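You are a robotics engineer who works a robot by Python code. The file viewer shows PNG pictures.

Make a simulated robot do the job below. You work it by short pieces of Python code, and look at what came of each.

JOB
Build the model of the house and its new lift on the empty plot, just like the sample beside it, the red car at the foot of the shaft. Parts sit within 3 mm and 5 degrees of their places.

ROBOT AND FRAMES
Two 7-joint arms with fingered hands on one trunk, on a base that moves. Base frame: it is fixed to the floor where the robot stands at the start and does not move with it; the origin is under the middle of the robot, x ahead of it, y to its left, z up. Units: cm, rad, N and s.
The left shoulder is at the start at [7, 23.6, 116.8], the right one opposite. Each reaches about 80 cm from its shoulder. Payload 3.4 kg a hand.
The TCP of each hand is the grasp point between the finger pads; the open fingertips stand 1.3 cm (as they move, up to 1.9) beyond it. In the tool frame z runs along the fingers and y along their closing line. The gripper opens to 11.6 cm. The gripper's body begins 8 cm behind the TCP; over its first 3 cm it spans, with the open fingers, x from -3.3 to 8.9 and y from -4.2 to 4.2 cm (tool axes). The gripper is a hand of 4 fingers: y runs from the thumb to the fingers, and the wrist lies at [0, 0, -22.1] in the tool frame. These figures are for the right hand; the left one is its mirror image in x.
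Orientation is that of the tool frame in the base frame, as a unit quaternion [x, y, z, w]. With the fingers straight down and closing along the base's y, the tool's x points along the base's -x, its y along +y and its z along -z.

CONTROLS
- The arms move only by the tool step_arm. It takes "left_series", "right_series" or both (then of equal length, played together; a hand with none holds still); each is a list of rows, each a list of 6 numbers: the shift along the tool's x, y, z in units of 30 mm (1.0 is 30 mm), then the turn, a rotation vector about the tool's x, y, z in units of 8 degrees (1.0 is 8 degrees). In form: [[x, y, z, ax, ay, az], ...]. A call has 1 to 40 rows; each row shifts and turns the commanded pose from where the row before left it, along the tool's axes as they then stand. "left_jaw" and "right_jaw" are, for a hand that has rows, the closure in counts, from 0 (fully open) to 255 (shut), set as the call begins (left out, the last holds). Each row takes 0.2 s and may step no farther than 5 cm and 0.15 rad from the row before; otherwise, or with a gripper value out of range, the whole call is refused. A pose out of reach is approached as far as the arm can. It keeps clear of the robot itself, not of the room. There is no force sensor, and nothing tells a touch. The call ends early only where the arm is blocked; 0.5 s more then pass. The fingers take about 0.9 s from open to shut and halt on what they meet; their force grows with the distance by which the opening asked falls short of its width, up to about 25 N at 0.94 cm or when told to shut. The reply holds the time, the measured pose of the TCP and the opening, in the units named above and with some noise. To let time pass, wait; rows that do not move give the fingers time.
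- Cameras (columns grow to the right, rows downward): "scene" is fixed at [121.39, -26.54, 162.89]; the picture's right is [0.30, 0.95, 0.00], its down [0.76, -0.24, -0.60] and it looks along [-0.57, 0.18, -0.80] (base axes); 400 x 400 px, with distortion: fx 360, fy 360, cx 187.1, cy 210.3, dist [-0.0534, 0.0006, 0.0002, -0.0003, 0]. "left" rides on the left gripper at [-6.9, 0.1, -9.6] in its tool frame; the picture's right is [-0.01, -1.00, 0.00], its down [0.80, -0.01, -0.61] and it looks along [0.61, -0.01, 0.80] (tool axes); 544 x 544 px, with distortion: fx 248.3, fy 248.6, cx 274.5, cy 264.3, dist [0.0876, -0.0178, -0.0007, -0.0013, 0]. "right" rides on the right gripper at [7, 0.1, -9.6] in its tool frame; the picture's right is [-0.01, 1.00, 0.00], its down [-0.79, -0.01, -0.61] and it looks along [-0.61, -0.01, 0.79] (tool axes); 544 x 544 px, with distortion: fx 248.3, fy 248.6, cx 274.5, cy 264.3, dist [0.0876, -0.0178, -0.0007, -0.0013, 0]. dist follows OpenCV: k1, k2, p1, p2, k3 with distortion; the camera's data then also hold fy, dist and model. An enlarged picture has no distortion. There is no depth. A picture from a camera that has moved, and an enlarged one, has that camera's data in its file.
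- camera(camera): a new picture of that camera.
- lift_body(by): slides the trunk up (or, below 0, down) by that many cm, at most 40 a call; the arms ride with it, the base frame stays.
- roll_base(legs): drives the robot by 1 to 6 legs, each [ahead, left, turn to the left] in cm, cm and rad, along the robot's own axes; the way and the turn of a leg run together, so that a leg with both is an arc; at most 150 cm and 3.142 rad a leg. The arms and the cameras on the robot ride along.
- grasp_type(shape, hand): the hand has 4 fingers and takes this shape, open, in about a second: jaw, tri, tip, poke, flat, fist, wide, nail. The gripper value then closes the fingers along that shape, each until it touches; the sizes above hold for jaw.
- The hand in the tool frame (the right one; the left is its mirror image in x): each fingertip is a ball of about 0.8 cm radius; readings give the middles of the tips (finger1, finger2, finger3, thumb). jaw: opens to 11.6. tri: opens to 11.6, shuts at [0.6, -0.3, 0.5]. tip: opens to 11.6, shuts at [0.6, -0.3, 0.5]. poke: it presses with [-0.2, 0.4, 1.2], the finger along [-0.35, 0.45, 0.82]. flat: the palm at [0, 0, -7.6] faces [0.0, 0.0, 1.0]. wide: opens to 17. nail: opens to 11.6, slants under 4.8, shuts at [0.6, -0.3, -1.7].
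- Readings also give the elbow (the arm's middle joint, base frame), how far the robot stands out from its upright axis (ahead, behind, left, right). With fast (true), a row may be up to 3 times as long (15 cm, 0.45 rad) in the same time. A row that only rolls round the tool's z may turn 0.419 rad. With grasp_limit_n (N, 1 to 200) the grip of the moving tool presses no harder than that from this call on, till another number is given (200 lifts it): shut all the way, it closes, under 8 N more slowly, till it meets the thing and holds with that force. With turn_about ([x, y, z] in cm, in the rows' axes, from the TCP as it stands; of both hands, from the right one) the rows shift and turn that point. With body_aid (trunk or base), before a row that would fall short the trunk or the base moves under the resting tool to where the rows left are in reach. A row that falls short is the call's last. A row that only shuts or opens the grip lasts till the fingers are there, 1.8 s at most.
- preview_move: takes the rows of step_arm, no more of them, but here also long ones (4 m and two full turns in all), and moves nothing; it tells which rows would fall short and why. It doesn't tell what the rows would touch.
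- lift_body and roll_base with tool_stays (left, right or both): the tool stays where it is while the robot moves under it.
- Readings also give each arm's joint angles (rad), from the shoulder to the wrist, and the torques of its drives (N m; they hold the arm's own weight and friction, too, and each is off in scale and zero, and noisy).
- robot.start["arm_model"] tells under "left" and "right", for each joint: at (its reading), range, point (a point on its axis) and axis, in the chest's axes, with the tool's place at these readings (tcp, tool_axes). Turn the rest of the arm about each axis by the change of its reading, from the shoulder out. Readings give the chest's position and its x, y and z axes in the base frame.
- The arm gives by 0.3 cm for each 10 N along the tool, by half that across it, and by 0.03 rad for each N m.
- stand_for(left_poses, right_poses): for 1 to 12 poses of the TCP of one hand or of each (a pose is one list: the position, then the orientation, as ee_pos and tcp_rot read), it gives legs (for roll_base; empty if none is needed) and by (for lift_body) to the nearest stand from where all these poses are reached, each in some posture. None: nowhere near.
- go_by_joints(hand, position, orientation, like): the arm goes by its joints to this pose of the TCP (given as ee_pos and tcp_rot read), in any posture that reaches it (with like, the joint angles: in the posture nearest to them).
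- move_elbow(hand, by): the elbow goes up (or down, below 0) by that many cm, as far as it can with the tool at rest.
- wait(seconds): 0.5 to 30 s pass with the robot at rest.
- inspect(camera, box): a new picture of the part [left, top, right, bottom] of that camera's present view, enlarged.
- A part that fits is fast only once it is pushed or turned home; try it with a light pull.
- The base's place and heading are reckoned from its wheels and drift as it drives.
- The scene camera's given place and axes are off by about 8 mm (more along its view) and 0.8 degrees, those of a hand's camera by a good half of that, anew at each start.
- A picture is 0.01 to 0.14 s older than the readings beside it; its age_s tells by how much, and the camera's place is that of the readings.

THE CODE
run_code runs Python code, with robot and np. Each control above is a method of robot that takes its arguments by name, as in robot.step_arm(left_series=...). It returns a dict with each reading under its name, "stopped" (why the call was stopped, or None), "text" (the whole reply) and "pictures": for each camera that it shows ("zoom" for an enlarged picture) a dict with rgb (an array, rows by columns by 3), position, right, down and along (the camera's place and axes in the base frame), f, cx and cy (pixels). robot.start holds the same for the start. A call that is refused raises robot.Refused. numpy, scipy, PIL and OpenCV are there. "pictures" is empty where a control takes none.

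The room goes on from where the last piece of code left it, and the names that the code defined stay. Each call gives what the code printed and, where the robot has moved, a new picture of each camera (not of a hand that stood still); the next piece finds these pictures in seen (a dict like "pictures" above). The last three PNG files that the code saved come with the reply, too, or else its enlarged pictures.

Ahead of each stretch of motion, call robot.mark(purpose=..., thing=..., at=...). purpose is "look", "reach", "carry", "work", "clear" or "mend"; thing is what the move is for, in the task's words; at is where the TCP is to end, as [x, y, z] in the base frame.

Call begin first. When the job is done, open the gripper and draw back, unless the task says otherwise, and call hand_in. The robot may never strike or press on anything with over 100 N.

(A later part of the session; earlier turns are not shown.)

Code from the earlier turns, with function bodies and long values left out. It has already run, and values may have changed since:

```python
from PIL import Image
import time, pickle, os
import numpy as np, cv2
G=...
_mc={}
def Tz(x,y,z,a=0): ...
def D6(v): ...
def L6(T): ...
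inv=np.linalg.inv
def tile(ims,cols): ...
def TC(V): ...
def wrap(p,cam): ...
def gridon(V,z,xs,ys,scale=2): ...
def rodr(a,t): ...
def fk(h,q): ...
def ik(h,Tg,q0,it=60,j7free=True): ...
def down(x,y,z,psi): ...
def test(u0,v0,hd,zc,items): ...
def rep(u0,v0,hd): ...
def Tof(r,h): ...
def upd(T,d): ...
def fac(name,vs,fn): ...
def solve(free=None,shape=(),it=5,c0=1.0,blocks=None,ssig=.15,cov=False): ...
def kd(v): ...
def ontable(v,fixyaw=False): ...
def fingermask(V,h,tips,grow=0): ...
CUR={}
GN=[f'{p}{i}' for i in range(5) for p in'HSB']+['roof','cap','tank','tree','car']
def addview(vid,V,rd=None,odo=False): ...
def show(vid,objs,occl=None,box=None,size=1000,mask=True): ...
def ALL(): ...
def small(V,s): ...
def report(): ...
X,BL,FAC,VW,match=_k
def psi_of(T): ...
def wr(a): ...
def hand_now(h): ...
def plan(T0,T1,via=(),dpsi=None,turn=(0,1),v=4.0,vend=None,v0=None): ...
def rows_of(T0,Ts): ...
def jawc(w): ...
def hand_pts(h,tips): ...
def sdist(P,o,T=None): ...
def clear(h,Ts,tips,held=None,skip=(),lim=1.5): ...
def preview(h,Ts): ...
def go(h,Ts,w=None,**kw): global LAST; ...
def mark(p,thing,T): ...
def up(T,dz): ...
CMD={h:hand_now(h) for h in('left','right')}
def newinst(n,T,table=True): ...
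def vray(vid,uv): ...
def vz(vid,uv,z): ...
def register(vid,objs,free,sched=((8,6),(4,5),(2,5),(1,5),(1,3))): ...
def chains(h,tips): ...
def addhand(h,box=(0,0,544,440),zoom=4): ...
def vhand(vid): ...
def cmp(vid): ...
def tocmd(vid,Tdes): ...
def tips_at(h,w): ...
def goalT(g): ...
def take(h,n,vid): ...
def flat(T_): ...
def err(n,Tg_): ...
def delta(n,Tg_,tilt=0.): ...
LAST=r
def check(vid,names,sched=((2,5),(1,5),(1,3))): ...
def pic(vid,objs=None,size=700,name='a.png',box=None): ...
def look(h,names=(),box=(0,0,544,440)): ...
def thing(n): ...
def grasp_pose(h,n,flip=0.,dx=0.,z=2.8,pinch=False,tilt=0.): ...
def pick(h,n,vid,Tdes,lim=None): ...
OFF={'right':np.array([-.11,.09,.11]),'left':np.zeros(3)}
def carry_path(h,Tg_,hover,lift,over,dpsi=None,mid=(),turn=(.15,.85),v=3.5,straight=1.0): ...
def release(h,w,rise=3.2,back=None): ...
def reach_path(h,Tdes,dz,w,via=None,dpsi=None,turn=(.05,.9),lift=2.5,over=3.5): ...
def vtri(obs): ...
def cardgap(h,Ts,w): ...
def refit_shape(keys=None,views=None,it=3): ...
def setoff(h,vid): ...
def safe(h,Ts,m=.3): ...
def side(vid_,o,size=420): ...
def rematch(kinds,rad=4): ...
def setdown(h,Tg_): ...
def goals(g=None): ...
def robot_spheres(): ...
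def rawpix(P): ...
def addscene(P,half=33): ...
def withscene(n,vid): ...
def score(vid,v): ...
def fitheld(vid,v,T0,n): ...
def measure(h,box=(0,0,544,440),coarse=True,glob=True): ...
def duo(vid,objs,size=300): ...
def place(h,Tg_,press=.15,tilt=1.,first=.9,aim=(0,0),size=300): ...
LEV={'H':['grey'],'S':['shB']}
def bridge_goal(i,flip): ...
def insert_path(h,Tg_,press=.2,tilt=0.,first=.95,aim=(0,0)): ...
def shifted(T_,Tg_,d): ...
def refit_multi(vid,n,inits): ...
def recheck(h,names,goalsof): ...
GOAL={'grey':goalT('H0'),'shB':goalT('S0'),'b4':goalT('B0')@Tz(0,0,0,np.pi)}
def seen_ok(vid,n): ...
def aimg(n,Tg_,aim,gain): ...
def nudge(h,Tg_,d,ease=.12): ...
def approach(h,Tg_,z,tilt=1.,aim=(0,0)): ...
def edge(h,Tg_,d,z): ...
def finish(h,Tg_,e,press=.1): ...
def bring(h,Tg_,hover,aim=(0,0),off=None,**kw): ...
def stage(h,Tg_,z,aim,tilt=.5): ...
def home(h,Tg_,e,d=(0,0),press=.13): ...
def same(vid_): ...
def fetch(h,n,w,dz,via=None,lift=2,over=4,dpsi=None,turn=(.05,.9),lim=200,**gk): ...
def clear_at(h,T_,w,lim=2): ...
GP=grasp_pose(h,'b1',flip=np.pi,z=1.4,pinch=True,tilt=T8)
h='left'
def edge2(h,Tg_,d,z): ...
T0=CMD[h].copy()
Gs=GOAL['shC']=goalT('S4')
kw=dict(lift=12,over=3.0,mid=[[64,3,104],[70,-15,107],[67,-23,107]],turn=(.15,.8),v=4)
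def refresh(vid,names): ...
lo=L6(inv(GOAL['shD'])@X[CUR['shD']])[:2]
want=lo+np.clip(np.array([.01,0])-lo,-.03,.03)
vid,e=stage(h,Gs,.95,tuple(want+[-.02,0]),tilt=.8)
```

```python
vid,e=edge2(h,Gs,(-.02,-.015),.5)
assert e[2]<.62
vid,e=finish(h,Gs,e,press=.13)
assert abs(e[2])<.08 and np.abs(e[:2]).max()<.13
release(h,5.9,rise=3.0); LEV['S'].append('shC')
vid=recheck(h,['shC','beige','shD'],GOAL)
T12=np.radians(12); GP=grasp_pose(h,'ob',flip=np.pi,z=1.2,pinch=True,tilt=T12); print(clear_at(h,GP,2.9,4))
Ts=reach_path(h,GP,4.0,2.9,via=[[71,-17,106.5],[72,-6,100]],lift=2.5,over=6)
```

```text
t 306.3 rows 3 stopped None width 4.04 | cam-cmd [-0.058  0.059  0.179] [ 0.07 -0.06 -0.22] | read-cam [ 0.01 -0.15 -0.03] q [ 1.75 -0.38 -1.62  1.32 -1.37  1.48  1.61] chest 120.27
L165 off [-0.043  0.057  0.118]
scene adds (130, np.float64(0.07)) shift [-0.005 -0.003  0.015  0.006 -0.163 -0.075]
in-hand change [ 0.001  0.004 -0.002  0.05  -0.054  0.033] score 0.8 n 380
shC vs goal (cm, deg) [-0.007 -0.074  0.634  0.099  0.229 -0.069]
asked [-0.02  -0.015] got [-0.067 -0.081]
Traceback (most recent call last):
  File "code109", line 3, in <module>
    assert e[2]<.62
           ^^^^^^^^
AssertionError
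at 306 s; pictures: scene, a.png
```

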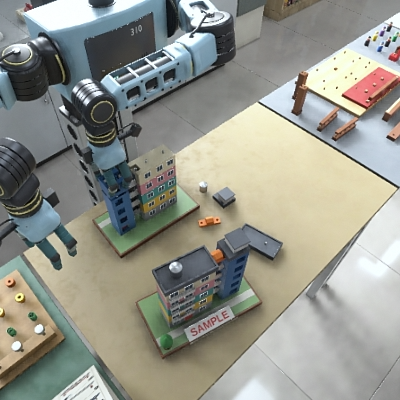

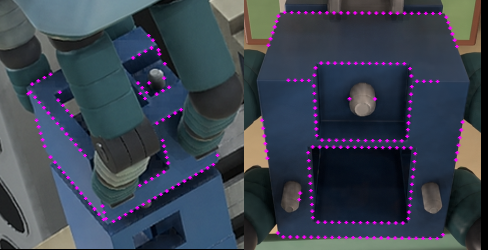

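```python
T0=CMD[h].copy(); dz=e[2]+.12
go(h,[shifted(T0,Gs,(.01,.025,-dz*f)) for f in(.3,.65,1)]); vid=measure(h); e=err('shC',Gs); duo(vid,[CUR['shC']],250)
assert abs(e[2])<.08 and np.abs(e[:2]).max()<.13
release(h,5.9,rise=3.0); LEV['S'].append('shC')
vid=recheck(h,['shC','beige','shD'],GOAL)
T12=np.radians(12); GP=grasp_pose(h,'ob',flip=np.pi,z=1.2,pinch=True,tilt=T12); print(clear_at(h,GP,2.9,4))
Ts=reach_path(h,GP,4.0,2.9,via=[[71,-17,106.5],[72,-6,100]],lift=2.5,over=6)
```

```text
t 307.3 rows 3 stopped None width 4.04 | cam-cmd [0.026 0.045 0.275] [ 0.06 -0.07 -0.05] | read-cam [ 0.01  0.04 -0.1 ] q [ 1.74 -0.38 -1.64  1.32 -1.37  1.47  1.61] chest 120.28
L167 off [-0.016  0.06   0.209]
scene adds (104, np.float64(0.16)) shift [-0.001 -0.003  0.005  0.    -0.022 -0.044]
in-hand change [ 0.014 -0.001  0.009 -0.006 -0.306 -0.044] score 0.84 n 374
shC vs goal (cm, deg) [ 0.026 -0.022 -0.021  0.123 -0.126 -0.125]
release {'shC@4': (0.57, 2), 'table': 18.29, 'other hand': 12.0}
t 309.7 rows 6 stopped None width 5.99 | cam-cmd [-0.208 -0.02   0.09 ] [ 0.11 -0.1  -0.13] | read-cam [ 0.27 -0.06 -0.15] q [ 1.79 -0.38 -1.58  1.31 -1.34  1.52  1.6 ] chest 120.27
0.86 0.81 shC vs goal (cm, deg) [ 0.027 -0.036 -0.02   0.037 -0.01  -0.168]
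0.76 0.93 beige vs goal (cm, deg) [-0.051 -0.027 -0.     0.113  0.01   0.56 ]
0.94 0.69 shD vs goal (cm, deg) [ 0.016 -0.04  -0.005  0.005  0.107 -0.211]
{'plot@0': (1.16, 0), 'ob@0': (0.46, 0), 'cap@0': (3.54, 0), 'table': 0.36, 'other hand': 32.4}
14 psi -95.1 [69.561 -5.737 86.029] {'shC@6': (0.94, 0), 'table': 4.33, 'other hand': 12.1} {'shC@6': (1.48, 0), 'table': 21.58, 'other hand': 12.1} every row is in reach
at 310 s; pictures: scene, left, a.png
```

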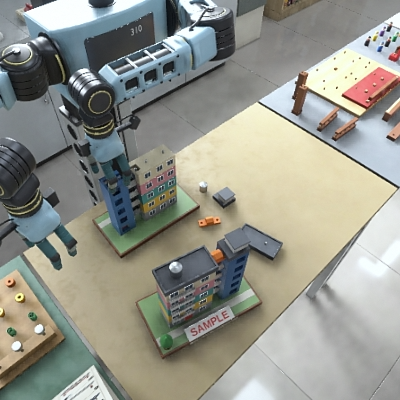

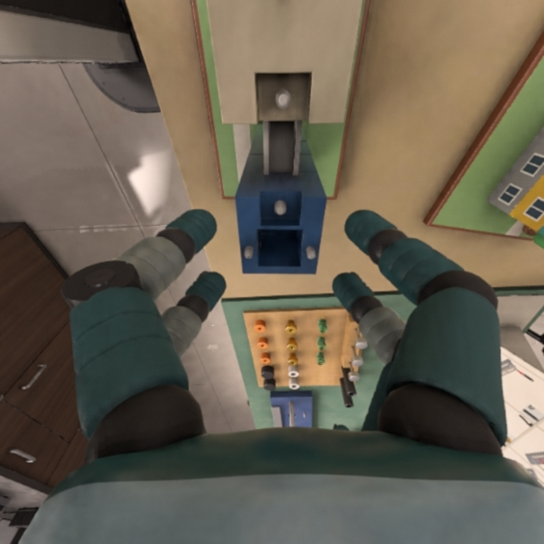

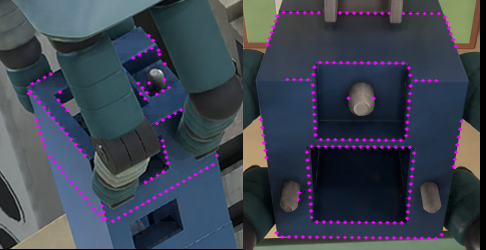

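```python
fetch(h,'ob',2.9,4.0,via=[[71,-17,107],[72,-6,100]],lift=3,over=6,lim=7,flip=np.pi,z=1.22,pinch=True,tilt=T12)
Gs=bridge_goal(4,0); OFF[h]=np.array([-.1,.05,.08])
kw=dict(lift=14,over=3.0,mid=[[69,-8,106.5],[65,-15,107.5]],dpsi=np.radians(-154.5),turn=(.15,.88),v=4)
Ts=carry_path(h,Gs@Tz(-.15,.05,0),2.0,**kw)
```

```text
14 psi -95.1 [69.561 -5.737 86.049] {'shC@6': (0.98, 0), 'table': 4.35, 'other hand': 12.1} {'table': 21.6, 'other hand': 12.1} every row is in reach
t 312.9 rows 14 stopped None width 2.89 | cam-cmd [ 0.068  0.127 -0.059] [-0.23  0.   -0.26] | read-cam [-0.03 -0.03  0.07] q [ 1.38  0.28 -1.72  1.49 -1.57  1.22  0.66] chest 120.1
L171 vision - cmd [ 0.02  0.09 -0.03] [-0.17  0.06 -0.3 ]
L171 vision - camN [-0.05 -0.04  0.03] [ 0.06  0.05 -0.05]
L171 vision - read [-0.02 -0.01 -0.04] [-0.23  0.05 -0.06]
ob@0 moved [-0.    -0.001  0.     0.004  0.002 -0.009] 263 of 265 med 0.67
score 0.72
{'ob@0': (0.46, 3), 'table': 0.39, 'other hand': 32.1}
t 314.5 rows 5 stopped None width 2.89 | cam-cmd [-0.008  0.164  0.007] [0.23 0.07 0.02] | read-cam [ 0.04 -0.21  0.13] q [ 1.32  0.25 -1.76  1.43 -1.62  1.16  0.65] chest 120.1
t 315.8 rows 1 stopped None width 0.93 | cam-cmd [ 0.004  0.155 -0.004] [0.24 0.06 0.02] | read-cam [ 0.03 -0.21  0.12] q [ 1.32  0.25 -1.76  1.43 -1.62  1.16  0.65] chest 120.1
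[[-1.9, 1.73, 0.48], [1.87, 0.69, 0.51], [2.0, -0.65, 0.46], [-1.9, -1.69, 0.53]]
peg span 4.677 holes 4.593 shift [-0.016 -0.007 -0.   ]
27 psi 110.6 [ 62.586 -21.676 103.794] {'beige@9': (1.93, 26), 'held-beige@9': (1.15, 26), 'held-shC@6': (1.17, 26), 'table': 0.51, 'other hand': 10.9} every row is in reach
at 316 s; pictures: scene, left, a.png
```

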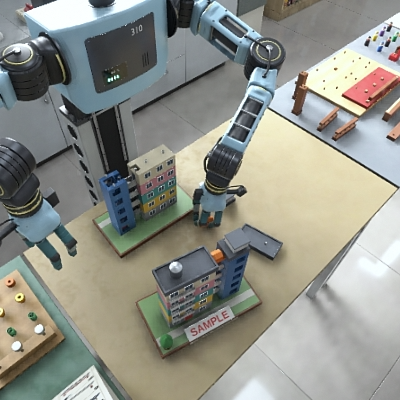

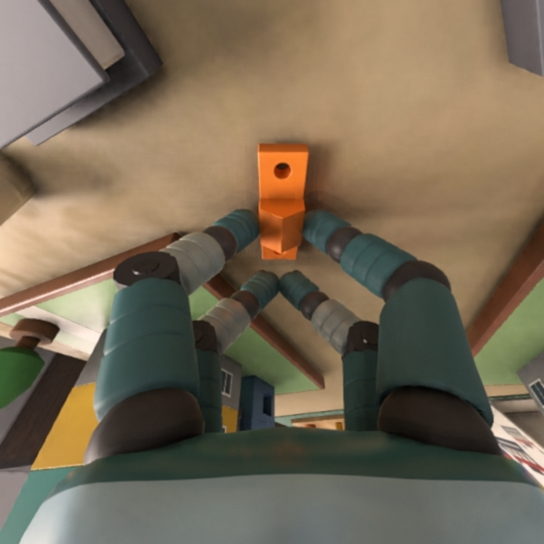

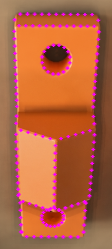

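```python
vid,e=bring(h,Gs,2.0,aim=(-.15,.05),**kw); print(LAST['left_fingertips'])
vid,e=stage(h,Gs,1.08,(-.04,0.0),tilt=1.); duo(vid,[CUR['ob']],400)
```

```text
27 psi 110.6 [ 62.586 -21.676 103.794] {'beige@9': (1.93, 26), 'held-beige@9': (1.15, 26), 'held-shC@6': (1.17, 26), 'table': 0.51, 'other hand': 10.9} every row is in reach
t 321.6 rows 27 stopped None width 1.09 | cam-cmd [-0.194  0.015  0.047] [-0.03  0.2  -0.17] | read-cam [0.13 0.03 0.04] q [ 1.84 -0.33 -1.6   1.38 -1.29  1.71 -1.52] chest 120.3
L172 off [-0.084  0.055  0.104]
scene adds (110, np.float64(0.21)) shift [-0.018  0.002 -0.026 -0.006  0.109 -0.025]
in-hand change [ 0.098  0.03  -0.025 -1.523  0.509  0.637] score 0.71 n 266
ob vs goal (cm, deg) [-0.054  0.087  1.995 -1.678  0.598  0.529]
[[-1.92, 1.68, 0.44], [1.86, 0.6, 0.38], [1.93, -0.62, 0.37], [-1.91, -1.51, 0.37]]
t 323.2 rows 5 stopped None width 0.94 | cam-cmd [-0.059  0.019 -0.107] [-0.17  0.29 -0.1 ] | read-cam [0.04 0.03 0.02] q [ 1.83 -0.32 -1.62  1.42 -1.32  1.68 -1.5 ] chest 120.3
L174 off [-0.012  0.06   0.016]
scene adds (98, np.float64(0.24)) shift [-0.024  0.007 -0.033  0.242  0.192 -0.143]
in-hand change [-0.006 -0.023 -0.049  3.898 -0.009 -0.788] score 0.75 n 308
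ob vs goal (cm, deg) [-0.025  0.045  0.945  3.778  0.017 -0.76 ]
at 323 s; pictures: scene, left, a.png
```

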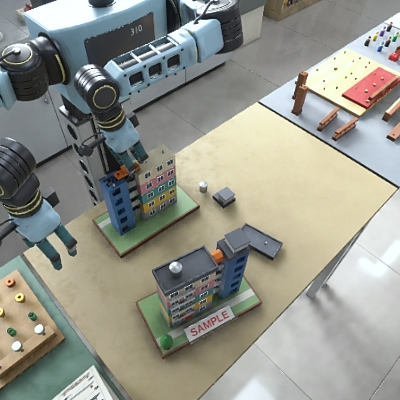

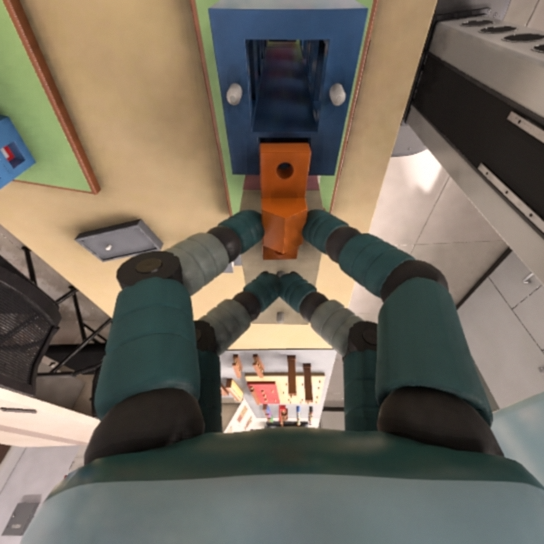

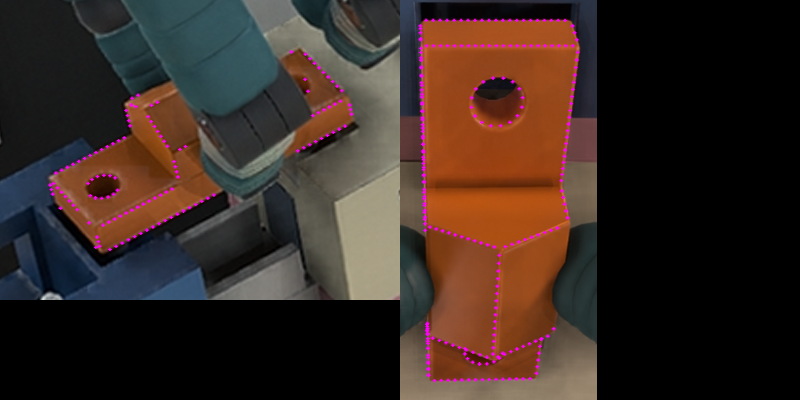

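```python
print(LAST['left_fingertips'])
Tt=delta('ob',Gs@Tz(-.02,.01,0),1.)@CMD[h]; T1=up(Tt,.95); d_=L6(inv(CMD[h])@T1)
Ts=[up(CMD[h]@D6(d_*f),.06*np.sin(np.pi*f)) for f in(.25,.65,1)]; print(preview(h,Ts)[:30])
r=go(h,Ts); print(r['left_fingertips'])
vid=measure(h); e=err('ob',Gs); duo(vid,[CUR['ob']],250)
```

```text
[[-1.9, 1.51, 0.3], [1.86, 0.6, 0.38], [1.93, -0.62, 0.37], [-1.84, -1.59, 0.48]]
every row is in reach
left fin
t 324.2 rows 3 stopped None width 0.99 | cam-cmd [-0.087  0.081  0.041] [-0.18 -0.2   0.  ] | read-cam [ 0.07 -0.03 -0.  ] q [ 1.81 -0.32 -1.61  1.38 -1.29  1.69 -1.53] chest 120.3
[[-1.9, 1.51, 0.3], [1.86, 0.6, 0.38], [1.93, -0.62, 0.37], [-1.84, -1.59, 0.48]]
L176 off [-0.059  0.042  0.072]
scene adds (100, np.float64(0.23)) shift [-0.009 -0.001 -0.008 -0.009  0.081 -0.038]
in-hand change [ 0.013  0.02   0.032 -0.461 -0.068  0.108] score 0.73 n 300
ob vs goal (cm, deg) [ 0.005  0.001  1.048  0.019 -0.384  0.233]
at 324 s; pictures: scene, left, a.png
```

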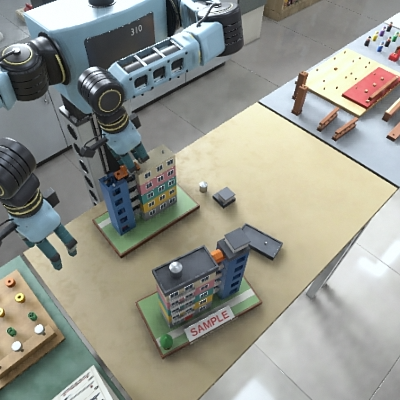

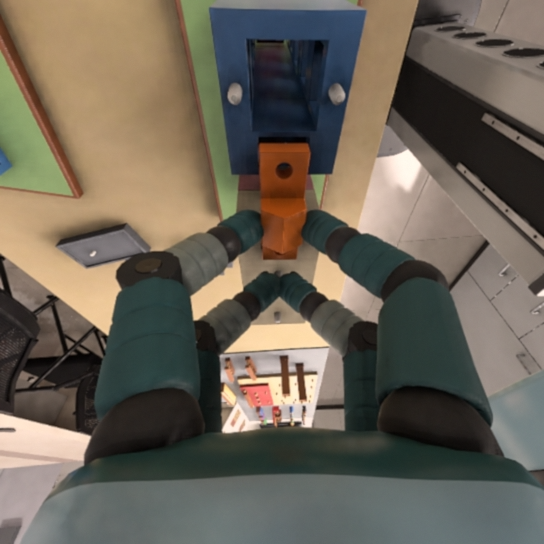

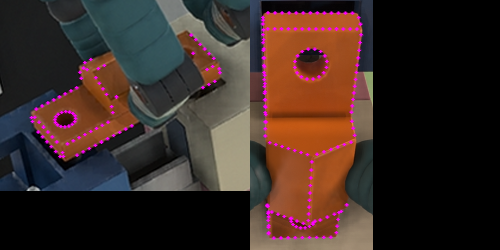

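```python
vid,e=edge2(h,Gs,(0,0),.58)
if e[2]<.69 and abs(e[4])<1.2: vid,e=finish(h,Gs,e)
```

```text
t 325.1 rows 3 stopped None width 0.99 | cam-cmd [-0.174  0.055  0.073] [-0.21  0.1   0.04] | read-cam [ 0.14  0.12 -0.04] q [ 1.8  -0.32 -1.62  1.38 -1.29  1.69 -1.53] chest 120.3
L178 off [-0.032  0.103  0.058]
scene adds (75, np.float64(0.25)) shift [-0.015 -0.001 -0.019 -0.127  0.042 -0.038]
in-hand change [-0.007  0.003 -0.026 -0.015 -0.388 -0.002] score 0.71 n 297
ob vs goal (cm, deg) [-0.05   0.043  0.54  -0.223 -0.737  0.268]
asked [0 0] got [-0.055  0.043]
t 326.1 rows 3 stopped None width 0.99 | cam-cmd [-0.061 -0.03   0.023] [-0.31 -0.    0.05] | read-cam [0.04 0.   0.12] q [ 1.79 -0.32 -1.63  1.39 -1.3   1.68 -1.53] chest 120.3
L180 off [-0.027  0.045  0.123]
scene adds (79, np.float64(0.24)) shift [-0.027  0.005 -0.033  0.225  0.119 -0.098]
in-hand change [-0.026 -0.012  0.012  0.038  0.843 -0.078] score 0.76 n 267
ob vs goal (cm, deg) [-0.02   0.015 -0.022 -0.235  0.093  0.195]
at 326 s; pictures: scene, left, a.png
```

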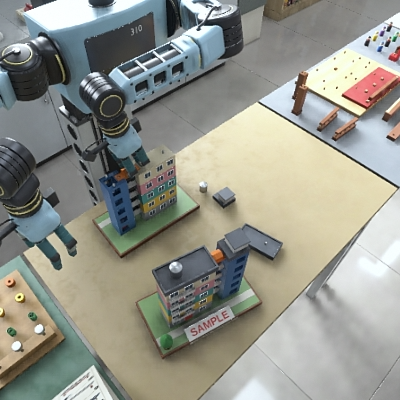

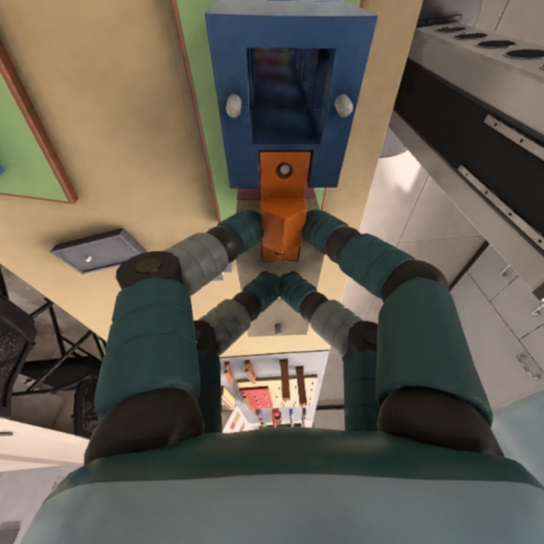

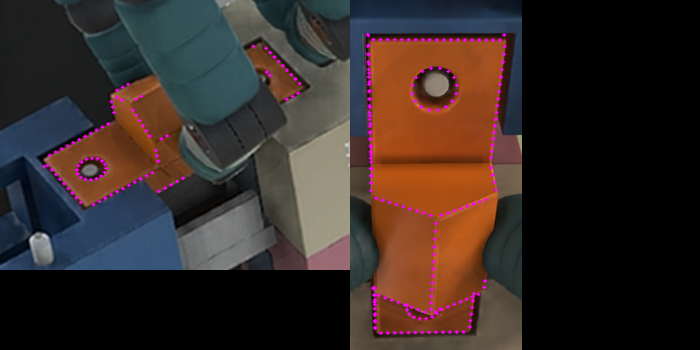

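```python
release(h,2.9,rise=2.8); GOAL['ob']=goalT('B4')
vid=recheck(h,['beige','shC','ob'],GOAL)
GP=grasp_pose(h,'roof',flip=0,dx=0,z=1.08); print(clear_at(h,GP,7.0,5))
Ts=reach_path(h,GP,3.6,7.0,via=[[70,-6,105]],lift=2.5,over=7); safe(h,Ts)
c=clear(h,Ts,tips_at(h,7.0)); assert min(v[0] if isinstance(v,tuple) else v for v in c.values())>.4
mark('reach','roof',Ts[-1]); go(h,Ts,w=7.0)
vid=look(h,['roof']); setoff(h,vid); pic(vid,[CUR['roof']],700)
```

```text
release {'beige@9': (0.27, 0), 'ob@5': (0.42, 0), 'table': 20.07, 'other hand': 10.8}
t 328.7 rows 6 stopped None width 2.87 | cam-cmd [-0.135  0.072  0.068] [-0.29 -0.13  0.06] | read-cam [ 0.15 -0.07  0.1 ] q [ 1.83 -0.32 -1.57  1.37 -1.27  1.73 -1.54] chest 120.3
0.9 0.89 beige vs goal (cm, deg) [-0.061 -0.029 -0.026  0.104  0.045  0.422]
0.78 0.86 shC vs goal (cm, deg) [ 0.004 -0.045 -0.051  0.005 -0.001 -0.204]
0.73 0.9 ob vs goal (cm, deg) [-0.039  0.016 -0.02   0.029  0.017 -0.45 ]
{'splot@0': (3.74, 0), 'roof@0': (0.7, 0), 'table': 0.21, 'other hand': 38.2}
20 psi -142.3 [79.913  6.467 85.039] {'table': 3.72, 'other hand': 10.8} {'table': 23.13, 'other hand': 10.8} every row is in reach
t 333.2 rows 20 stopped None width 7.03 | cam-cmd [ 0.192  0.084 -0.031] [-0.18  0.16 -0.01] | read-cam [-0.09 -0.13  0.02] q [ 1.43 -0.01 -1.86  0.69 -1.43  1.28 -0.65] chest 120.35
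L184 vision - cmd [ 0.1  -0.01 -0.03] [-0.24  0.13 -0.06]
L184 vision - camN [-0.09 -0.1  -0.  ] [-0.06 -0.03 -0.05]
L184 vision - read [ 0.01  0.03 -0.02] [-0.06 -0.05  0.08]
roof@0 moved [ 0.     0.001  0.     0.    -0.001 -0.001] 481 of 505 med 0.51
at 333 s; pictures: scene, left, a.png
```

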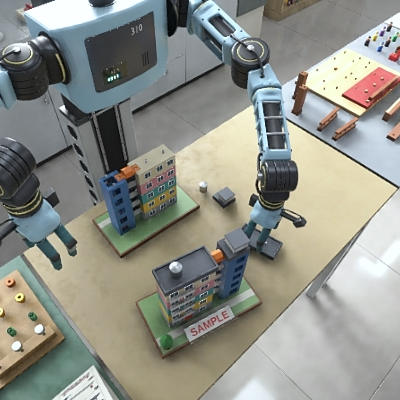

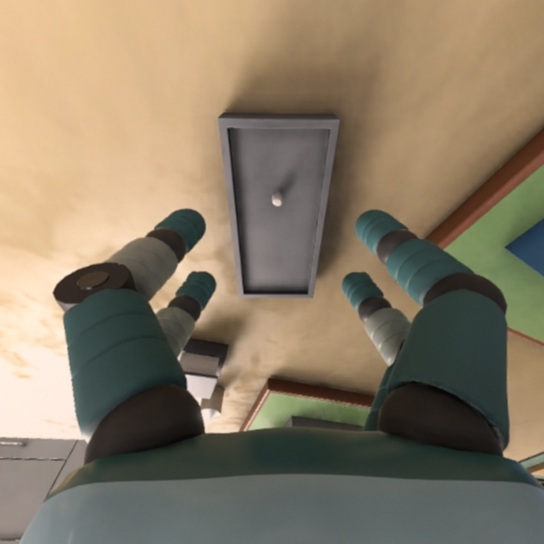

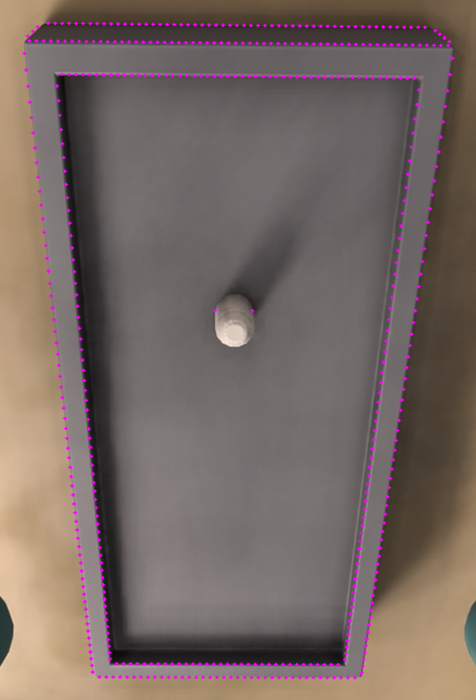

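```python
s_=open('vis.py').read()
s_=s_.replace("m.peg(g['Fp'],0,g['Fz'],g['pr'],g['ph'])","m.peg(g['Fp'],0,g['Fz'],g['pr'],g['ph']); m.rect(-a+r,a-r,-b+r,b-r,g['Fz']); m.circ(g['Fp'],0,g['Fz']+.76,.165,10)")
i0=s_.index('def model(k,g):'); i1=s_.index('_mc={}'); open('vis.py','w').write(s_); exec(s_[i0:i1]); _mc.clear()
G.update(FH=1.6,Fr=.39,Fz=1.2,Fp=-2.0,FL=11.57,FW=5.57)
for j,(k,T_) in enumerate(goals()):
    nm='s_'+GN[j]
    if GN[j] in('roof','cap','tank','B4'):
        X[nm]=X['splot@0']@T_; fac(nm,[nm,'splot@0'],lambda T,P,T_=T_,z=(.3 if GN[j]=='tank' else .03):L6(inv(P@T_)@T)/[.04,.04,z,.001,.001,.003])
RS=['FL','FW','FH','Fr','Fz','Fp']; fr=['roof@0','s_roof','s_tank','s_cap','cam:'+vid]
keys=lambda ks:[k for k in BL if kd(k[1]) in ks or k[0]==vid]
t0=time.time()
for rad in(6,4,3):
    rematch(['roof'],rad); solve(fr,shape=RS,it=4,c0=rad/3,blocks=set(keys(['roof'])))
    print({k:round(float(G[k]),3) for k in RS},round(score(vid,'roof@0'),2),round(time.time()-t0))
setoff(h,vid); pic(vid,[CUR['roof']],600)
```

```text
{'FL': 11.555, 'FW': 5.566, 'FH': 1.572, 'Fr': 0.386, 'Fz': 1.206, 'Fp': -2.036} 0.63 7
{'FL': 11.555, 'FW': 5.567, 'FH': 1.572, 'Fr': 0.386, 'Fz': 1.201, 'Fp': -2.039} 0.65 15
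{'FL': 11.555, 'FW': 5.568, 'FH': 1.573, 'Fr': 0.385, 'Fz': 1.19, 'Fp': -2.051} 0.66 22
at 333 s; pictures: a.png
```

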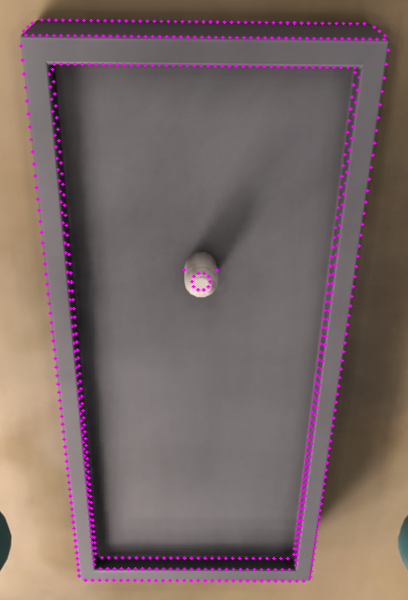

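```python
pick(h,'roof',vid,grasp_pose(h,'roof',flip=0,dx=0,z=1.12),lim=200)
Gs=GOAL['roof']=goalT('roof'); OFF[h]=np.array([-.04,.06,.05])
kw=dict(lift=14,over=3.0,mid=[[70,0,107],[63,-10,108.5]],turn=(.15,.8),v=4)
vid,e=bring(h,Gs,1.9,aim=(-.2,0),**kw); duo(vid,[CUR['roof'],CUR['beige']],400)
```

```text
{'roof@0': (0.57, 4), 'table': 0.27, 'other hand': 38.0}
t 334.6 rows 5 stopped None width 7.03 | cam-cmd [ 0.07   0.198 -0.051] [-0.02  0.18 -0.13] | read-cam [-0.03 -0.08  0.08] q [ 1.36 -0.06 -1.88  0.58 -1.45  1.23 -0.7 ] chest 120.35
t 336.3 rows 1 stopped None width 4.97 | cam-cmd [ 0.07   0.182 -0.083] [ 0.    0.17 -0.14] | read-cam [-0.03 -0.07  0.07] q [ 1.36 -0.06 -1.88  0.58 -1.45  1.23 -0.7 ] chest 120.35
[[-1.89, 3.45, 0.41], [1.85, 3.38, 0.49], [1.94, -3.31, 0.38], [-1.92, -3.22, 0.47]]
20 psi -69.1 [ 60.582 -16.764 104.046] {'held-beige@10': (1.93, 19), 'held-ob@7': (0.74, 19), 'table': 0.42, 'other hand': 22.4} every row is in reach
t 340.7 rows 20 stopped None width 4.95 | cam-cmd [ 0.007  0.004 -0.007] [-0.19 -0.09 -0.01] | read-cam [ 0.09  0.06 -0.06] q [ 2.05  0.01 -1.75  1.8  -1.12  1.32  1.61] chest 120.4
L185 off [ 0.072  0.017 -0.057]
scene adds (241, np.float64(0.21)) shift [-0.008 -0.003  0.018  0.049  0.141  0.016]
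in-hand change [ 0.083 -0.044  0.015  0.616  0.322  1.042] score 0.74 n 621
roof vs goal (cm, deg) [-0.035  0.044  1.808  0.574  0.267  1.084]
at 341 s; pictures: scene, left, a.png
```

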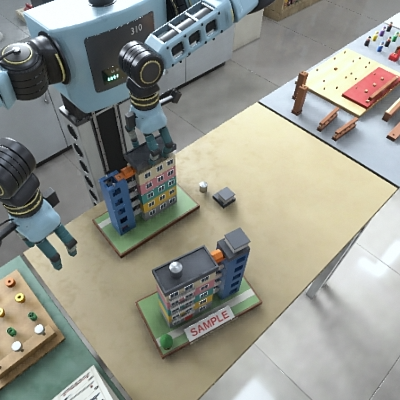

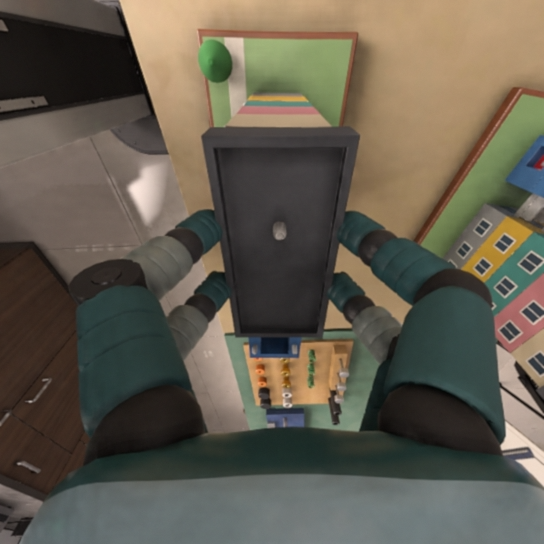

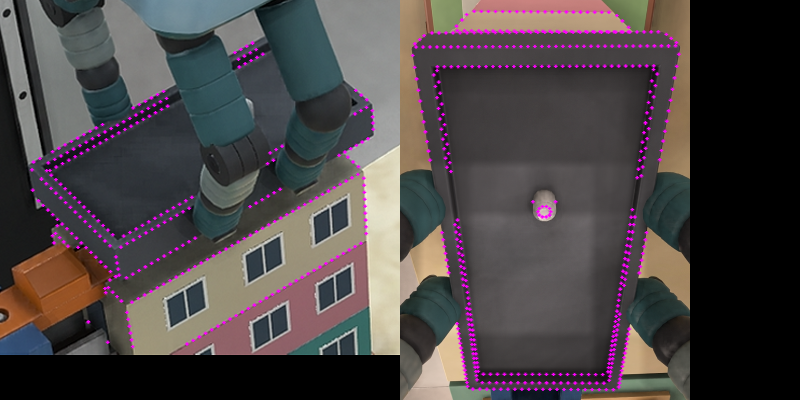

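```python
Gy=Gs@Tz(0,0,0,np.radians(.3)); want=np.array([-.05,-.025])
vid,e=stage(h,Gy,.95,(-.045,-.005),tilt=.7)
d=want-e[:2]
if e[2]<1.1 and np.linalg.norm(d)<.2:
    vid,e=edge2(h,Gy,np.where(np.abs(d)>.04,d*.55,0),.5)
    if e[2]<.64: vid,e=finish(h,Gy,e,press=.12)
```

```text
t 342.0 rows 5 stopped None width 4.95 | cam-cmd [0.124 0.112 0.044] [-0.21 -0.05  0.19] | read-cam [-0.18 -0.1  -0.05] q [ 2.04  0.01 -1.76  1.8  -1.13  1.3   1.6 ] chest 120.4
L187 off [0.078 0.052 0.009]
scene adds (241, np.float64(0.18)) shift [-0.002  0.001  0.001  0.05   0.096  0.041]
in-hand change [ 0.008  0.003 -0.015 -0.135 -0.051  0.029] score 0.75 n 626
roof vs goal (cm, deg) [-0.064  0.017  1.003  0.024 -0.132  0.208]
t 343.0 rows 3 stopped None width 4.95 | cam-cmd [0.072 0.228 0.057] [-0.3  -0.05  0.25] | read-cam [ 0.07 -0.24 -0.08] q [ 2.03  0.01 -1.77  1.81 -1.14  1.29  1.61] chest 120.4
L189 off [0.096 0.043 0.043]
scene adds (236, np.float64(0.21)) shift [-0.005 -0.004  0.012 -0.064  0.124  0.017]
in-hand change [-0.003 -0.001  0.007  0.126  0.047 -0.021] score 0.75 n 611
roof vs goal (cm, deg) [-0.052  0.006  0.541  0.141 -0.087  0.2  ]
asked [ 0.    -0.023] got [ 0.012 -0.011]
t 343.9 rows 3 stopped None width 4.95 | cam-cmd [-0.007  0.206  0.072] [-0.14 -0.11  0.25] | read-cam [-0.07 -0.17  0.01] q [ 2.02  0.   -1.78  1.81 -1.15  1.28  1.61] chest 120.4
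L191 off [0.044 0.059 0.108]
scene adds (228, np.float64(0.14)) shift [-0.004 -0.004  0.01  -0.12   0.111  0.008]
in-hand change [ 0.002  0.002  0.018  0.01   0.035 -0.009] score 0.75 n 616
roof vs goal (cm, deg) [-0.085 -0.033 -0.038  0.22  -0.028  0.164]
at 344 s; pictures: scene, left, a.png
```

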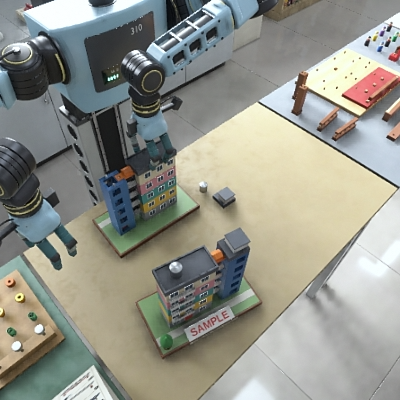

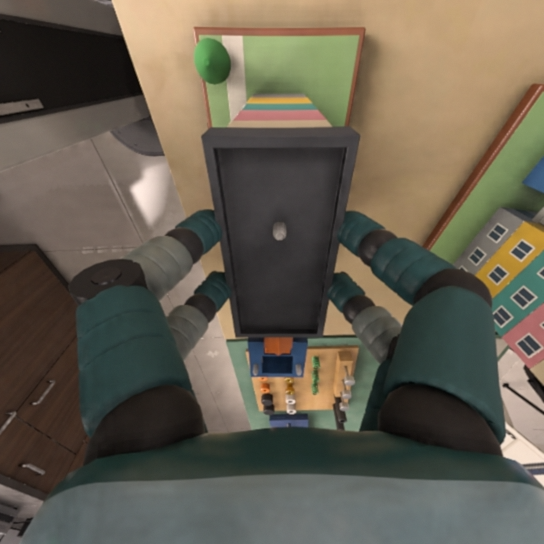

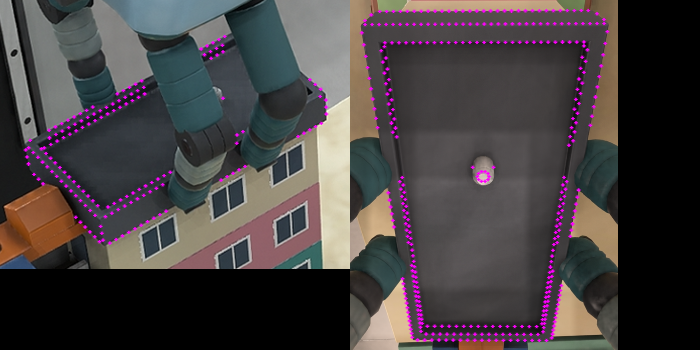

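```python
release(h,7.0,rise=3.0)
vid=recheck(h,['roof','beige'],GOAL)
GP=grasp_pose(h,'cap',flip=np.pi,dx=.05,z=1.0); print(clear_at(h,GP,5.9,5))
Ts=reach_path(h,GP,4.8,5.9,via=[[63,-1,106]],lift=2,over=8); safe(h,Ts)
c=clear(h,Ts,tips_at(h,5.9)); assert min(v[0] if isinstance(v,tuple) else v for v in c.values())>.4
mark('reach',thing('cap'),Ts[-1]); go(h,Ts,w=5.9)
vid=look(h,['cap']); setoff(h,vid); pic(vid,[CUR['cap']],600)
```

```text
release {'table': 20.74, 'other hand': 22.4}
t 346.3 rows 6 stopped None width 6.92 | cam-cmd [-0.073  0.2    0.157] [-0.17 -0.14  0.25] | read-cam [ 0.15 -0.3  -0.15] q [ 2.06  0.02 -1.72  1.8  -1.1   1.34  1.59] chest 120.39
0.77 0.95 roof vs goal (cm, deg) [-0.091 -0.063 -0.035  0.073  0.013  0.499]
0.94 0.95 beige vs goal (cm, deg) [-0.06  -0.029 -0.03   0.002 -0.071  0.38 ]
{'plot@0': (2.74, 0), 'cap@0': (0.64, 0), 'tank@0': (2.89, 0), 'table': 0.14, 'other hand': 39.6}
16 psi -159.5 [63.129  2.924 86.235] {'cap@0': (2.22, 15), 'roof@6': (2.04, 0), 'table': 4.91, 'other hand': 22.6} {'table': 24.09, 'other hand': 22.6} every row is in reach
t 350.0 rows 16 stopped None width 5.89 | cam-cmd [-0.005  0.113  0.028] [-0.17  0.13 -0.1 ] | read-cam [-0.03 -0.11  0.07] q [ 1.6   0.51 -1.97  1.84 -1.66  1.19 -0.31] chest 120.33
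L195 vision - cmd [ 0.05 -0.01  0.08] [-0.1   0.3  -0.17]
L195 vision - camN [ 0.06 -0.13  0.06] [ 0.07  0.17 -0.07]
L195 vision - read [ 0.09 -0.02 -0.01] [ 0.05  0.1  -0.11]
cap@0 moved [-0.002  0.001  0.    -0.001 -0.007 -0.001] 455 of 491 med 0.98
at 350 s; pictures: scene, left, a.png
```

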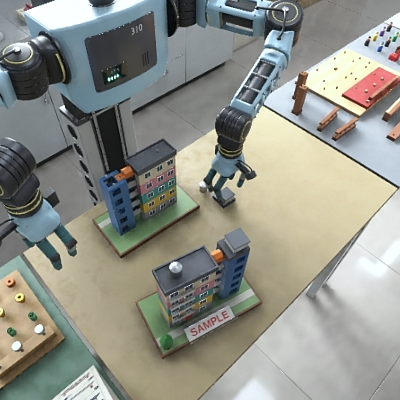

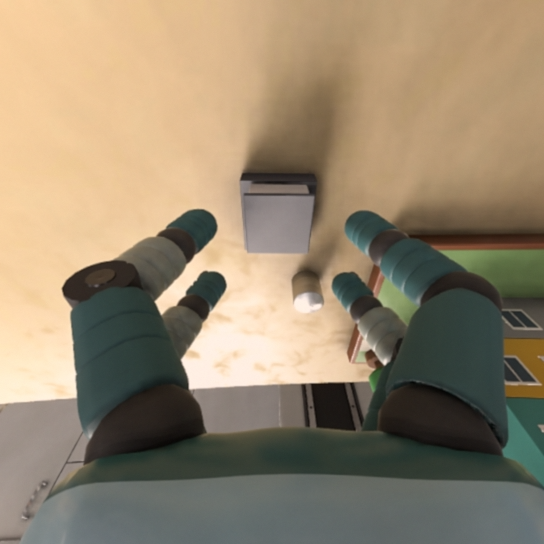

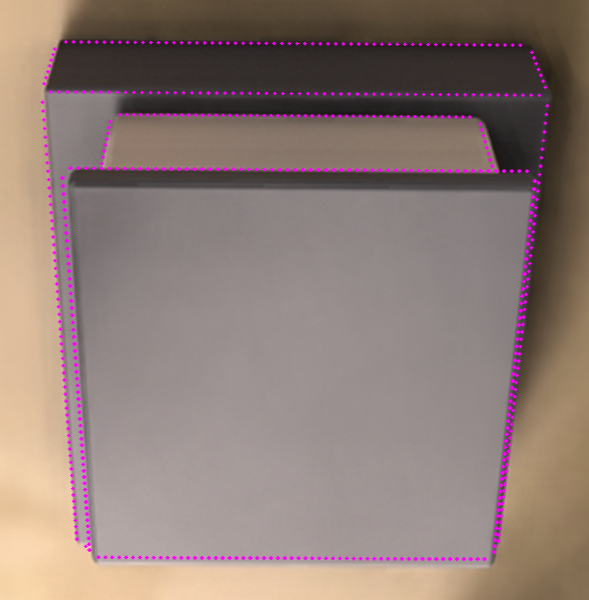

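```python
import inspect
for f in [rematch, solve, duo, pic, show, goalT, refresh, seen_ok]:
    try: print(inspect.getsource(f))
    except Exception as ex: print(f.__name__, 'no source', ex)
print([k for k in X if 'cap' in k or 'tank' in k])
duo(vid,['cap@0'],400)
```

```text
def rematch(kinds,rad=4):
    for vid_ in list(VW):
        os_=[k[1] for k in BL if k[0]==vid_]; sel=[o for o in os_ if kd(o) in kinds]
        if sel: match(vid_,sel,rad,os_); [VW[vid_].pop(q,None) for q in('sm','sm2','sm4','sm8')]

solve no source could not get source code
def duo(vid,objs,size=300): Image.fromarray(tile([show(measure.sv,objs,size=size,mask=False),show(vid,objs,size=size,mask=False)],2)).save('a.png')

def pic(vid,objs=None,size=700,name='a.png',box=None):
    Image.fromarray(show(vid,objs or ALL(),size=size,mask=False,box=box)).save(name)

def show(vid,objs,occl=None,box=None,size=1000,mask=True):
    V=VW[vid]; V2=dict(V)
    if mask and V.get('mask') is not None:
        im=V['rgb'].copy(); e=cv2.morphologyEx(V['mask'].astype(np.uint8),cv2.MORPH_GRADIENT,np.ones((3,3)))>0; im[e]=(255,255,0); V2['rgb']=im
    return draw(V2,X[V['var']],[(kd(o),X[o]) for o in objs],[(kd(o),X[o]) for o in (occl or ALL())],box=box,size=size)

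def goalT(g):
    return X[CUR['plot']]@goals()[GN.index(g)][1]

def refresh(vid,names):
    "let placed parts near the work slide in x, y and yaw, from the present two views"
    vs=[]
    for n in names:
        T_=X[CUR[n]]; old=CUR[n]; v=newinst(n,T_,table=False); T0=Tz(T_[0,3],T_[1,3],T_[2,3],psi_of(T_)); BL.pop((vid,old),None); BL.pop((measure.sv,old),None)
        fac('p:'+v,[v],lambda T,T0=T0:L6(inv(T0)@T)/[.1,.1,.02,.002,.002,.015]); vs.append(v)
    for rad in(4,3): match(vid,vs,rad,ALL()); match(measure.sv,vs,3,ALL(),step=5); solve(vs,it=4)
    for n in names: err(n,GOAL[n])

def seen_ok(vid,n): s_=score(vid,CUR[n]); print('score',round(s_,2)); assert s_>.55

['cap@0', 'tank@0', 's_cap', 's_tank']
at 350 s; pictures: a.png
```

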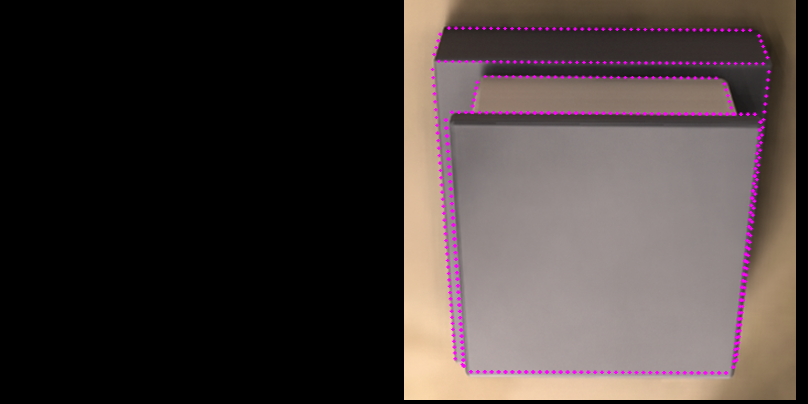

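```python
G.update(MH2=3.2,MH3=3.45,Mr=1.87)
for rad in (5,4,3):
    rematch(['cap'],rad); solve(['cap@0','s_cap','cam:'+vid],shape=['MH','Mc','Mw','Mr','MH2','MH3'],it=4)
    print({k:round(G[k],3) for k in ['MH','Mc','Mw','Mr','MH2','MH3']}, X['cap@0'][:3,3], np.degrees(psi_of(X['cap@0'])), score(vid,'cap@0'))
Image.fromarray(tile([show(vid,['cap@0'],size=500,mask=False),show(vid,ALL(),size=500,mask=False,box=(0,0,544,544))],2)).save('a.png')
print([k for k in BL if k[1] in('s_cap','cap@0')])
```

```text
{'MH': np.float64(1.381), 'Mc': np.float64(0.608), 'Mw': np.float64(1.661), 'Mr': 1.875, 'MH2': 3.219, 'MH3': 3.464} [63.043  2.954 79.993] 20.476153153365015 0.5868860436195094
{'MH': np.float64(1.381), 'Mc': np.float64(0.605), 'Mw': np.float64(1.66), 'Mr': 1.879, 'MH2': 3.224, 'MH3': 3.464} [63.044  2.952 79.994] 20.47261698056238 0.6276107138056546
{'MH': np.float64(1.38), 'Mc': np.float64(0.605), 'Mw': np.float64(1.66), 'Mr': 1.881, 'MH2': 3.227, 'MH3': 3.464} [63.044  2.952 79.995] 20.46296807739031 0.6809727180629785
[('S0', 'cap@0'), ('S0', 's_cap'), ('R1', 'cap@0'), ('L1', 'cap@0'), ('R8', 'cap@0'), ('R9', 'cap@0'), ('R10', 'cap@0'), ('R11', 'cap@0'), ('R12', 'cap@0'), ('R13', 'cap@0'), ('L15', 'cap@0'), ('L16', 'cap@0'), ('L17', 'cap@0'), ('L18', 'cap@0'), ('L20', 'cap@0'), ('L22', 'cap@0'), ('R42', 'cap@0'), ('R44', 'cap@0'), ('R47', 'cap@0'), ('R49', 'cap@0'), ('R51', 'cap@0'), ('R53', 'cap@0'), ('L57', 'cap@0'), ('L59', 'cap@0'), ('L61', 'cap@0'), ('L64', 'cap@0'), ('L74', 'cap@0'), ('L76', 'cap@0'), ('L77', 'cap@0'), ('L79', 'cap@0'), ('L81', 'cap@0'), ('L83', 'cap@0'), ('L95', 'cap@0'), ('L97', 'cap@0'), ('L99', 'cap@0'), ('L101', 'cap@0'), ('L103', 'cap@0'), ('L105', 'cap@0'), ('L107', 'cap@0'), ('L109', 'cap@0'), ('L111', 'cap@0'), ('R124', 'cap@0'), ('R126',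 'cap@0'), ('R128', 'cap@0'), ('R130', 'cap@0'), ('L133', 'cap@0'), ('L135', 'cap@0'), ('L137', 'cap@0'), ('L139', 'cap@0'), ('L141', 'cap@0'), ('L143', 'cap@0'), ('L145', 'cap@0'), ('L147', 'cap@0'), ('L160', 'cap@0'), ('L171', 'cap@0'), ('L172', 'cap@0'), ('L174', 'cap@0'), ('L176', 'cap@0'), ('L178', 'cap@0'), ('L180', 'cap@0'), ('L182', 'cap@0'), ('L184', 'cap@0'), ('L195', 'cap@0')]
at 350 s; pictures: a.png
```

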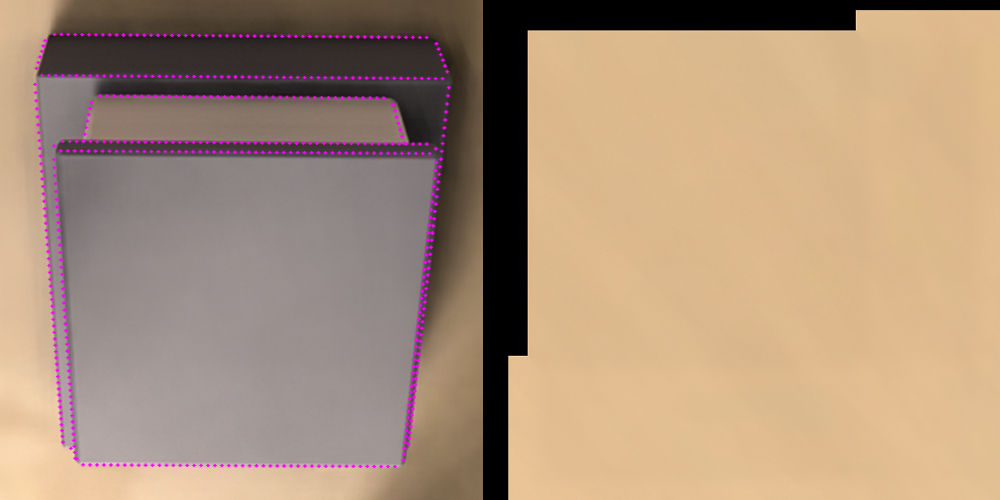

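```python
print(L6(inv(X['splot@0'])@X['s_cap'])*[1,1,1,57.3,57.3,57.3], L6(inv(X['splot@0'])@X['s_tank'])*[1,1,1,57.3,57.3,57.3])
print(L6(inv(X[CUR['plot']])@goalT('cap'))*[1,1,1,57.3,57.3,57.3], L6(inv(X[CUR['plot']])@goalT('tank'))*[1,1,1,57.3,57.3,57.3])
p=robot.camera(camera='scene')['pictures']['scene']['rgb']
q=robot.camera(camera='left')['pictures']['left']['rgb']
Image.fromarray(np.hstack([cv2.resize(p,(800,800),interpolation=cv2.INTER_CUBIC),cv2.resize(q,(800,800),interpolation=cv2.INTER_CUBIC)])).save('a.png')
```

```text
[ 7.493 -0.02  20.584 -0.012  0.    -0.062] [-5.496 -0.013 21.799 -0.012  0.002  0.002]
[ 7.495  0.    20.6   -0.     0.    -0.   ] [-5.551  0.    21.79  -0.     0.    -0.   ]
at 350 s; pictures: a.png
```

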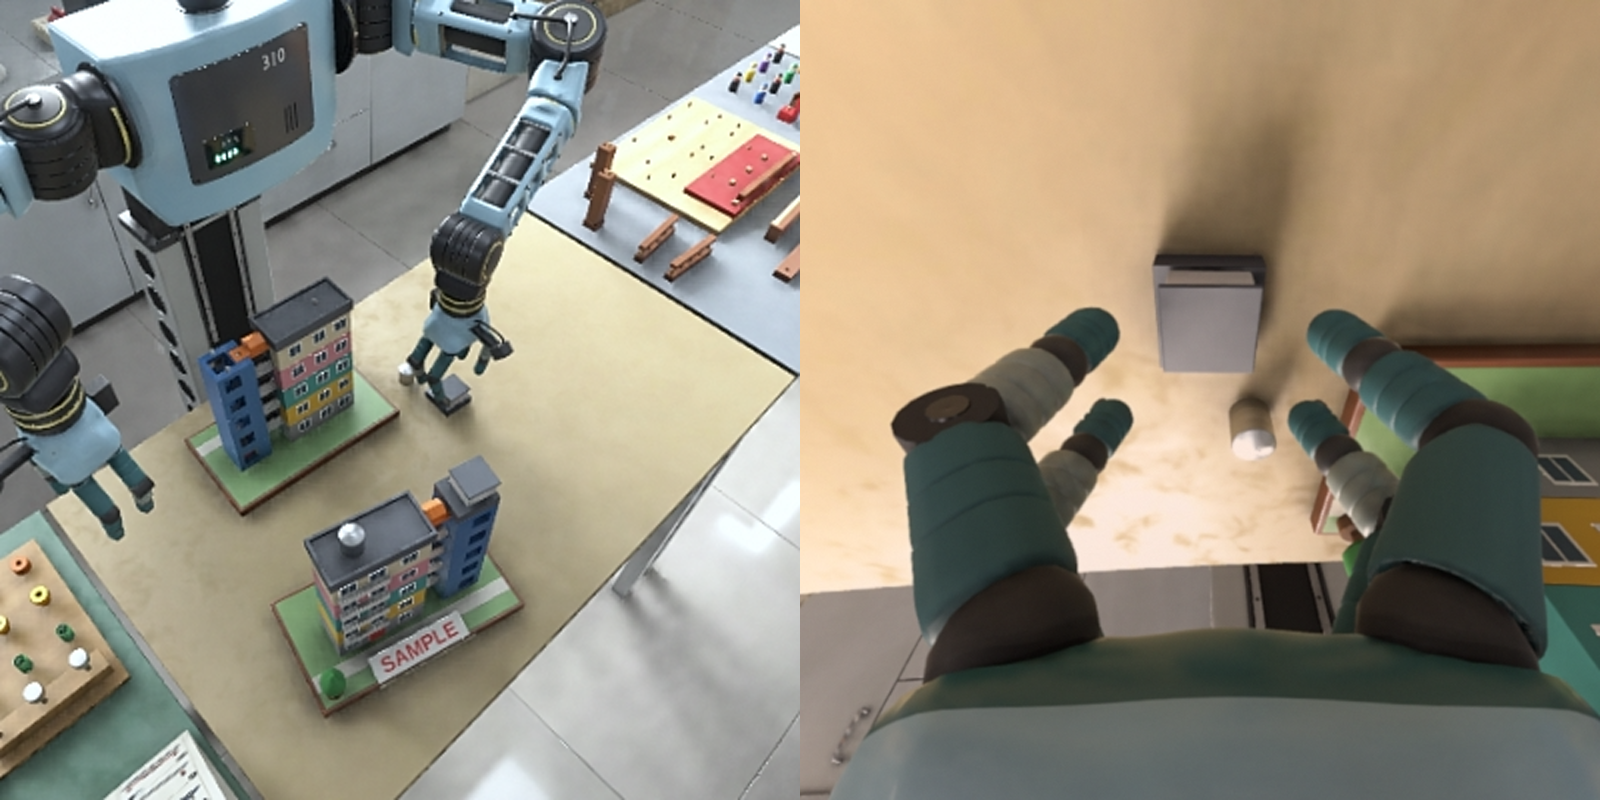

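```python
sv1=addscene(X['s_cap'][:3,3]+[0,0,2],half=25)
sv2=addscene(X['cap@0'][:3,3]+[0,0,2],half=25)
Image.fromarray(tile([show(sv1,['s_cap'],size=600,mask=False),show(sv2,['cap@0'],size=600,mask=False)],2)).save('a.png')
Tg=grasp_pose(h,'cap',flip=np.pi,dx=.05,z=1.03)
print(Tg[:3,3],np.degrees(psi_of(Tg)), clear_at(h,Tg,5.9,2), clear_at(h,Tg,4.5,2))
```

```text
[63.089  2.969 81.495] -159.5370319226097 {'cap@0': (0.64, 0), 'table': 0.17, 'other hand': 39.6} {'cap@0': (-0.06, 0), 'table': 0.17, 'other hand': 39.6}
at 350 s; pictures: a.png
```

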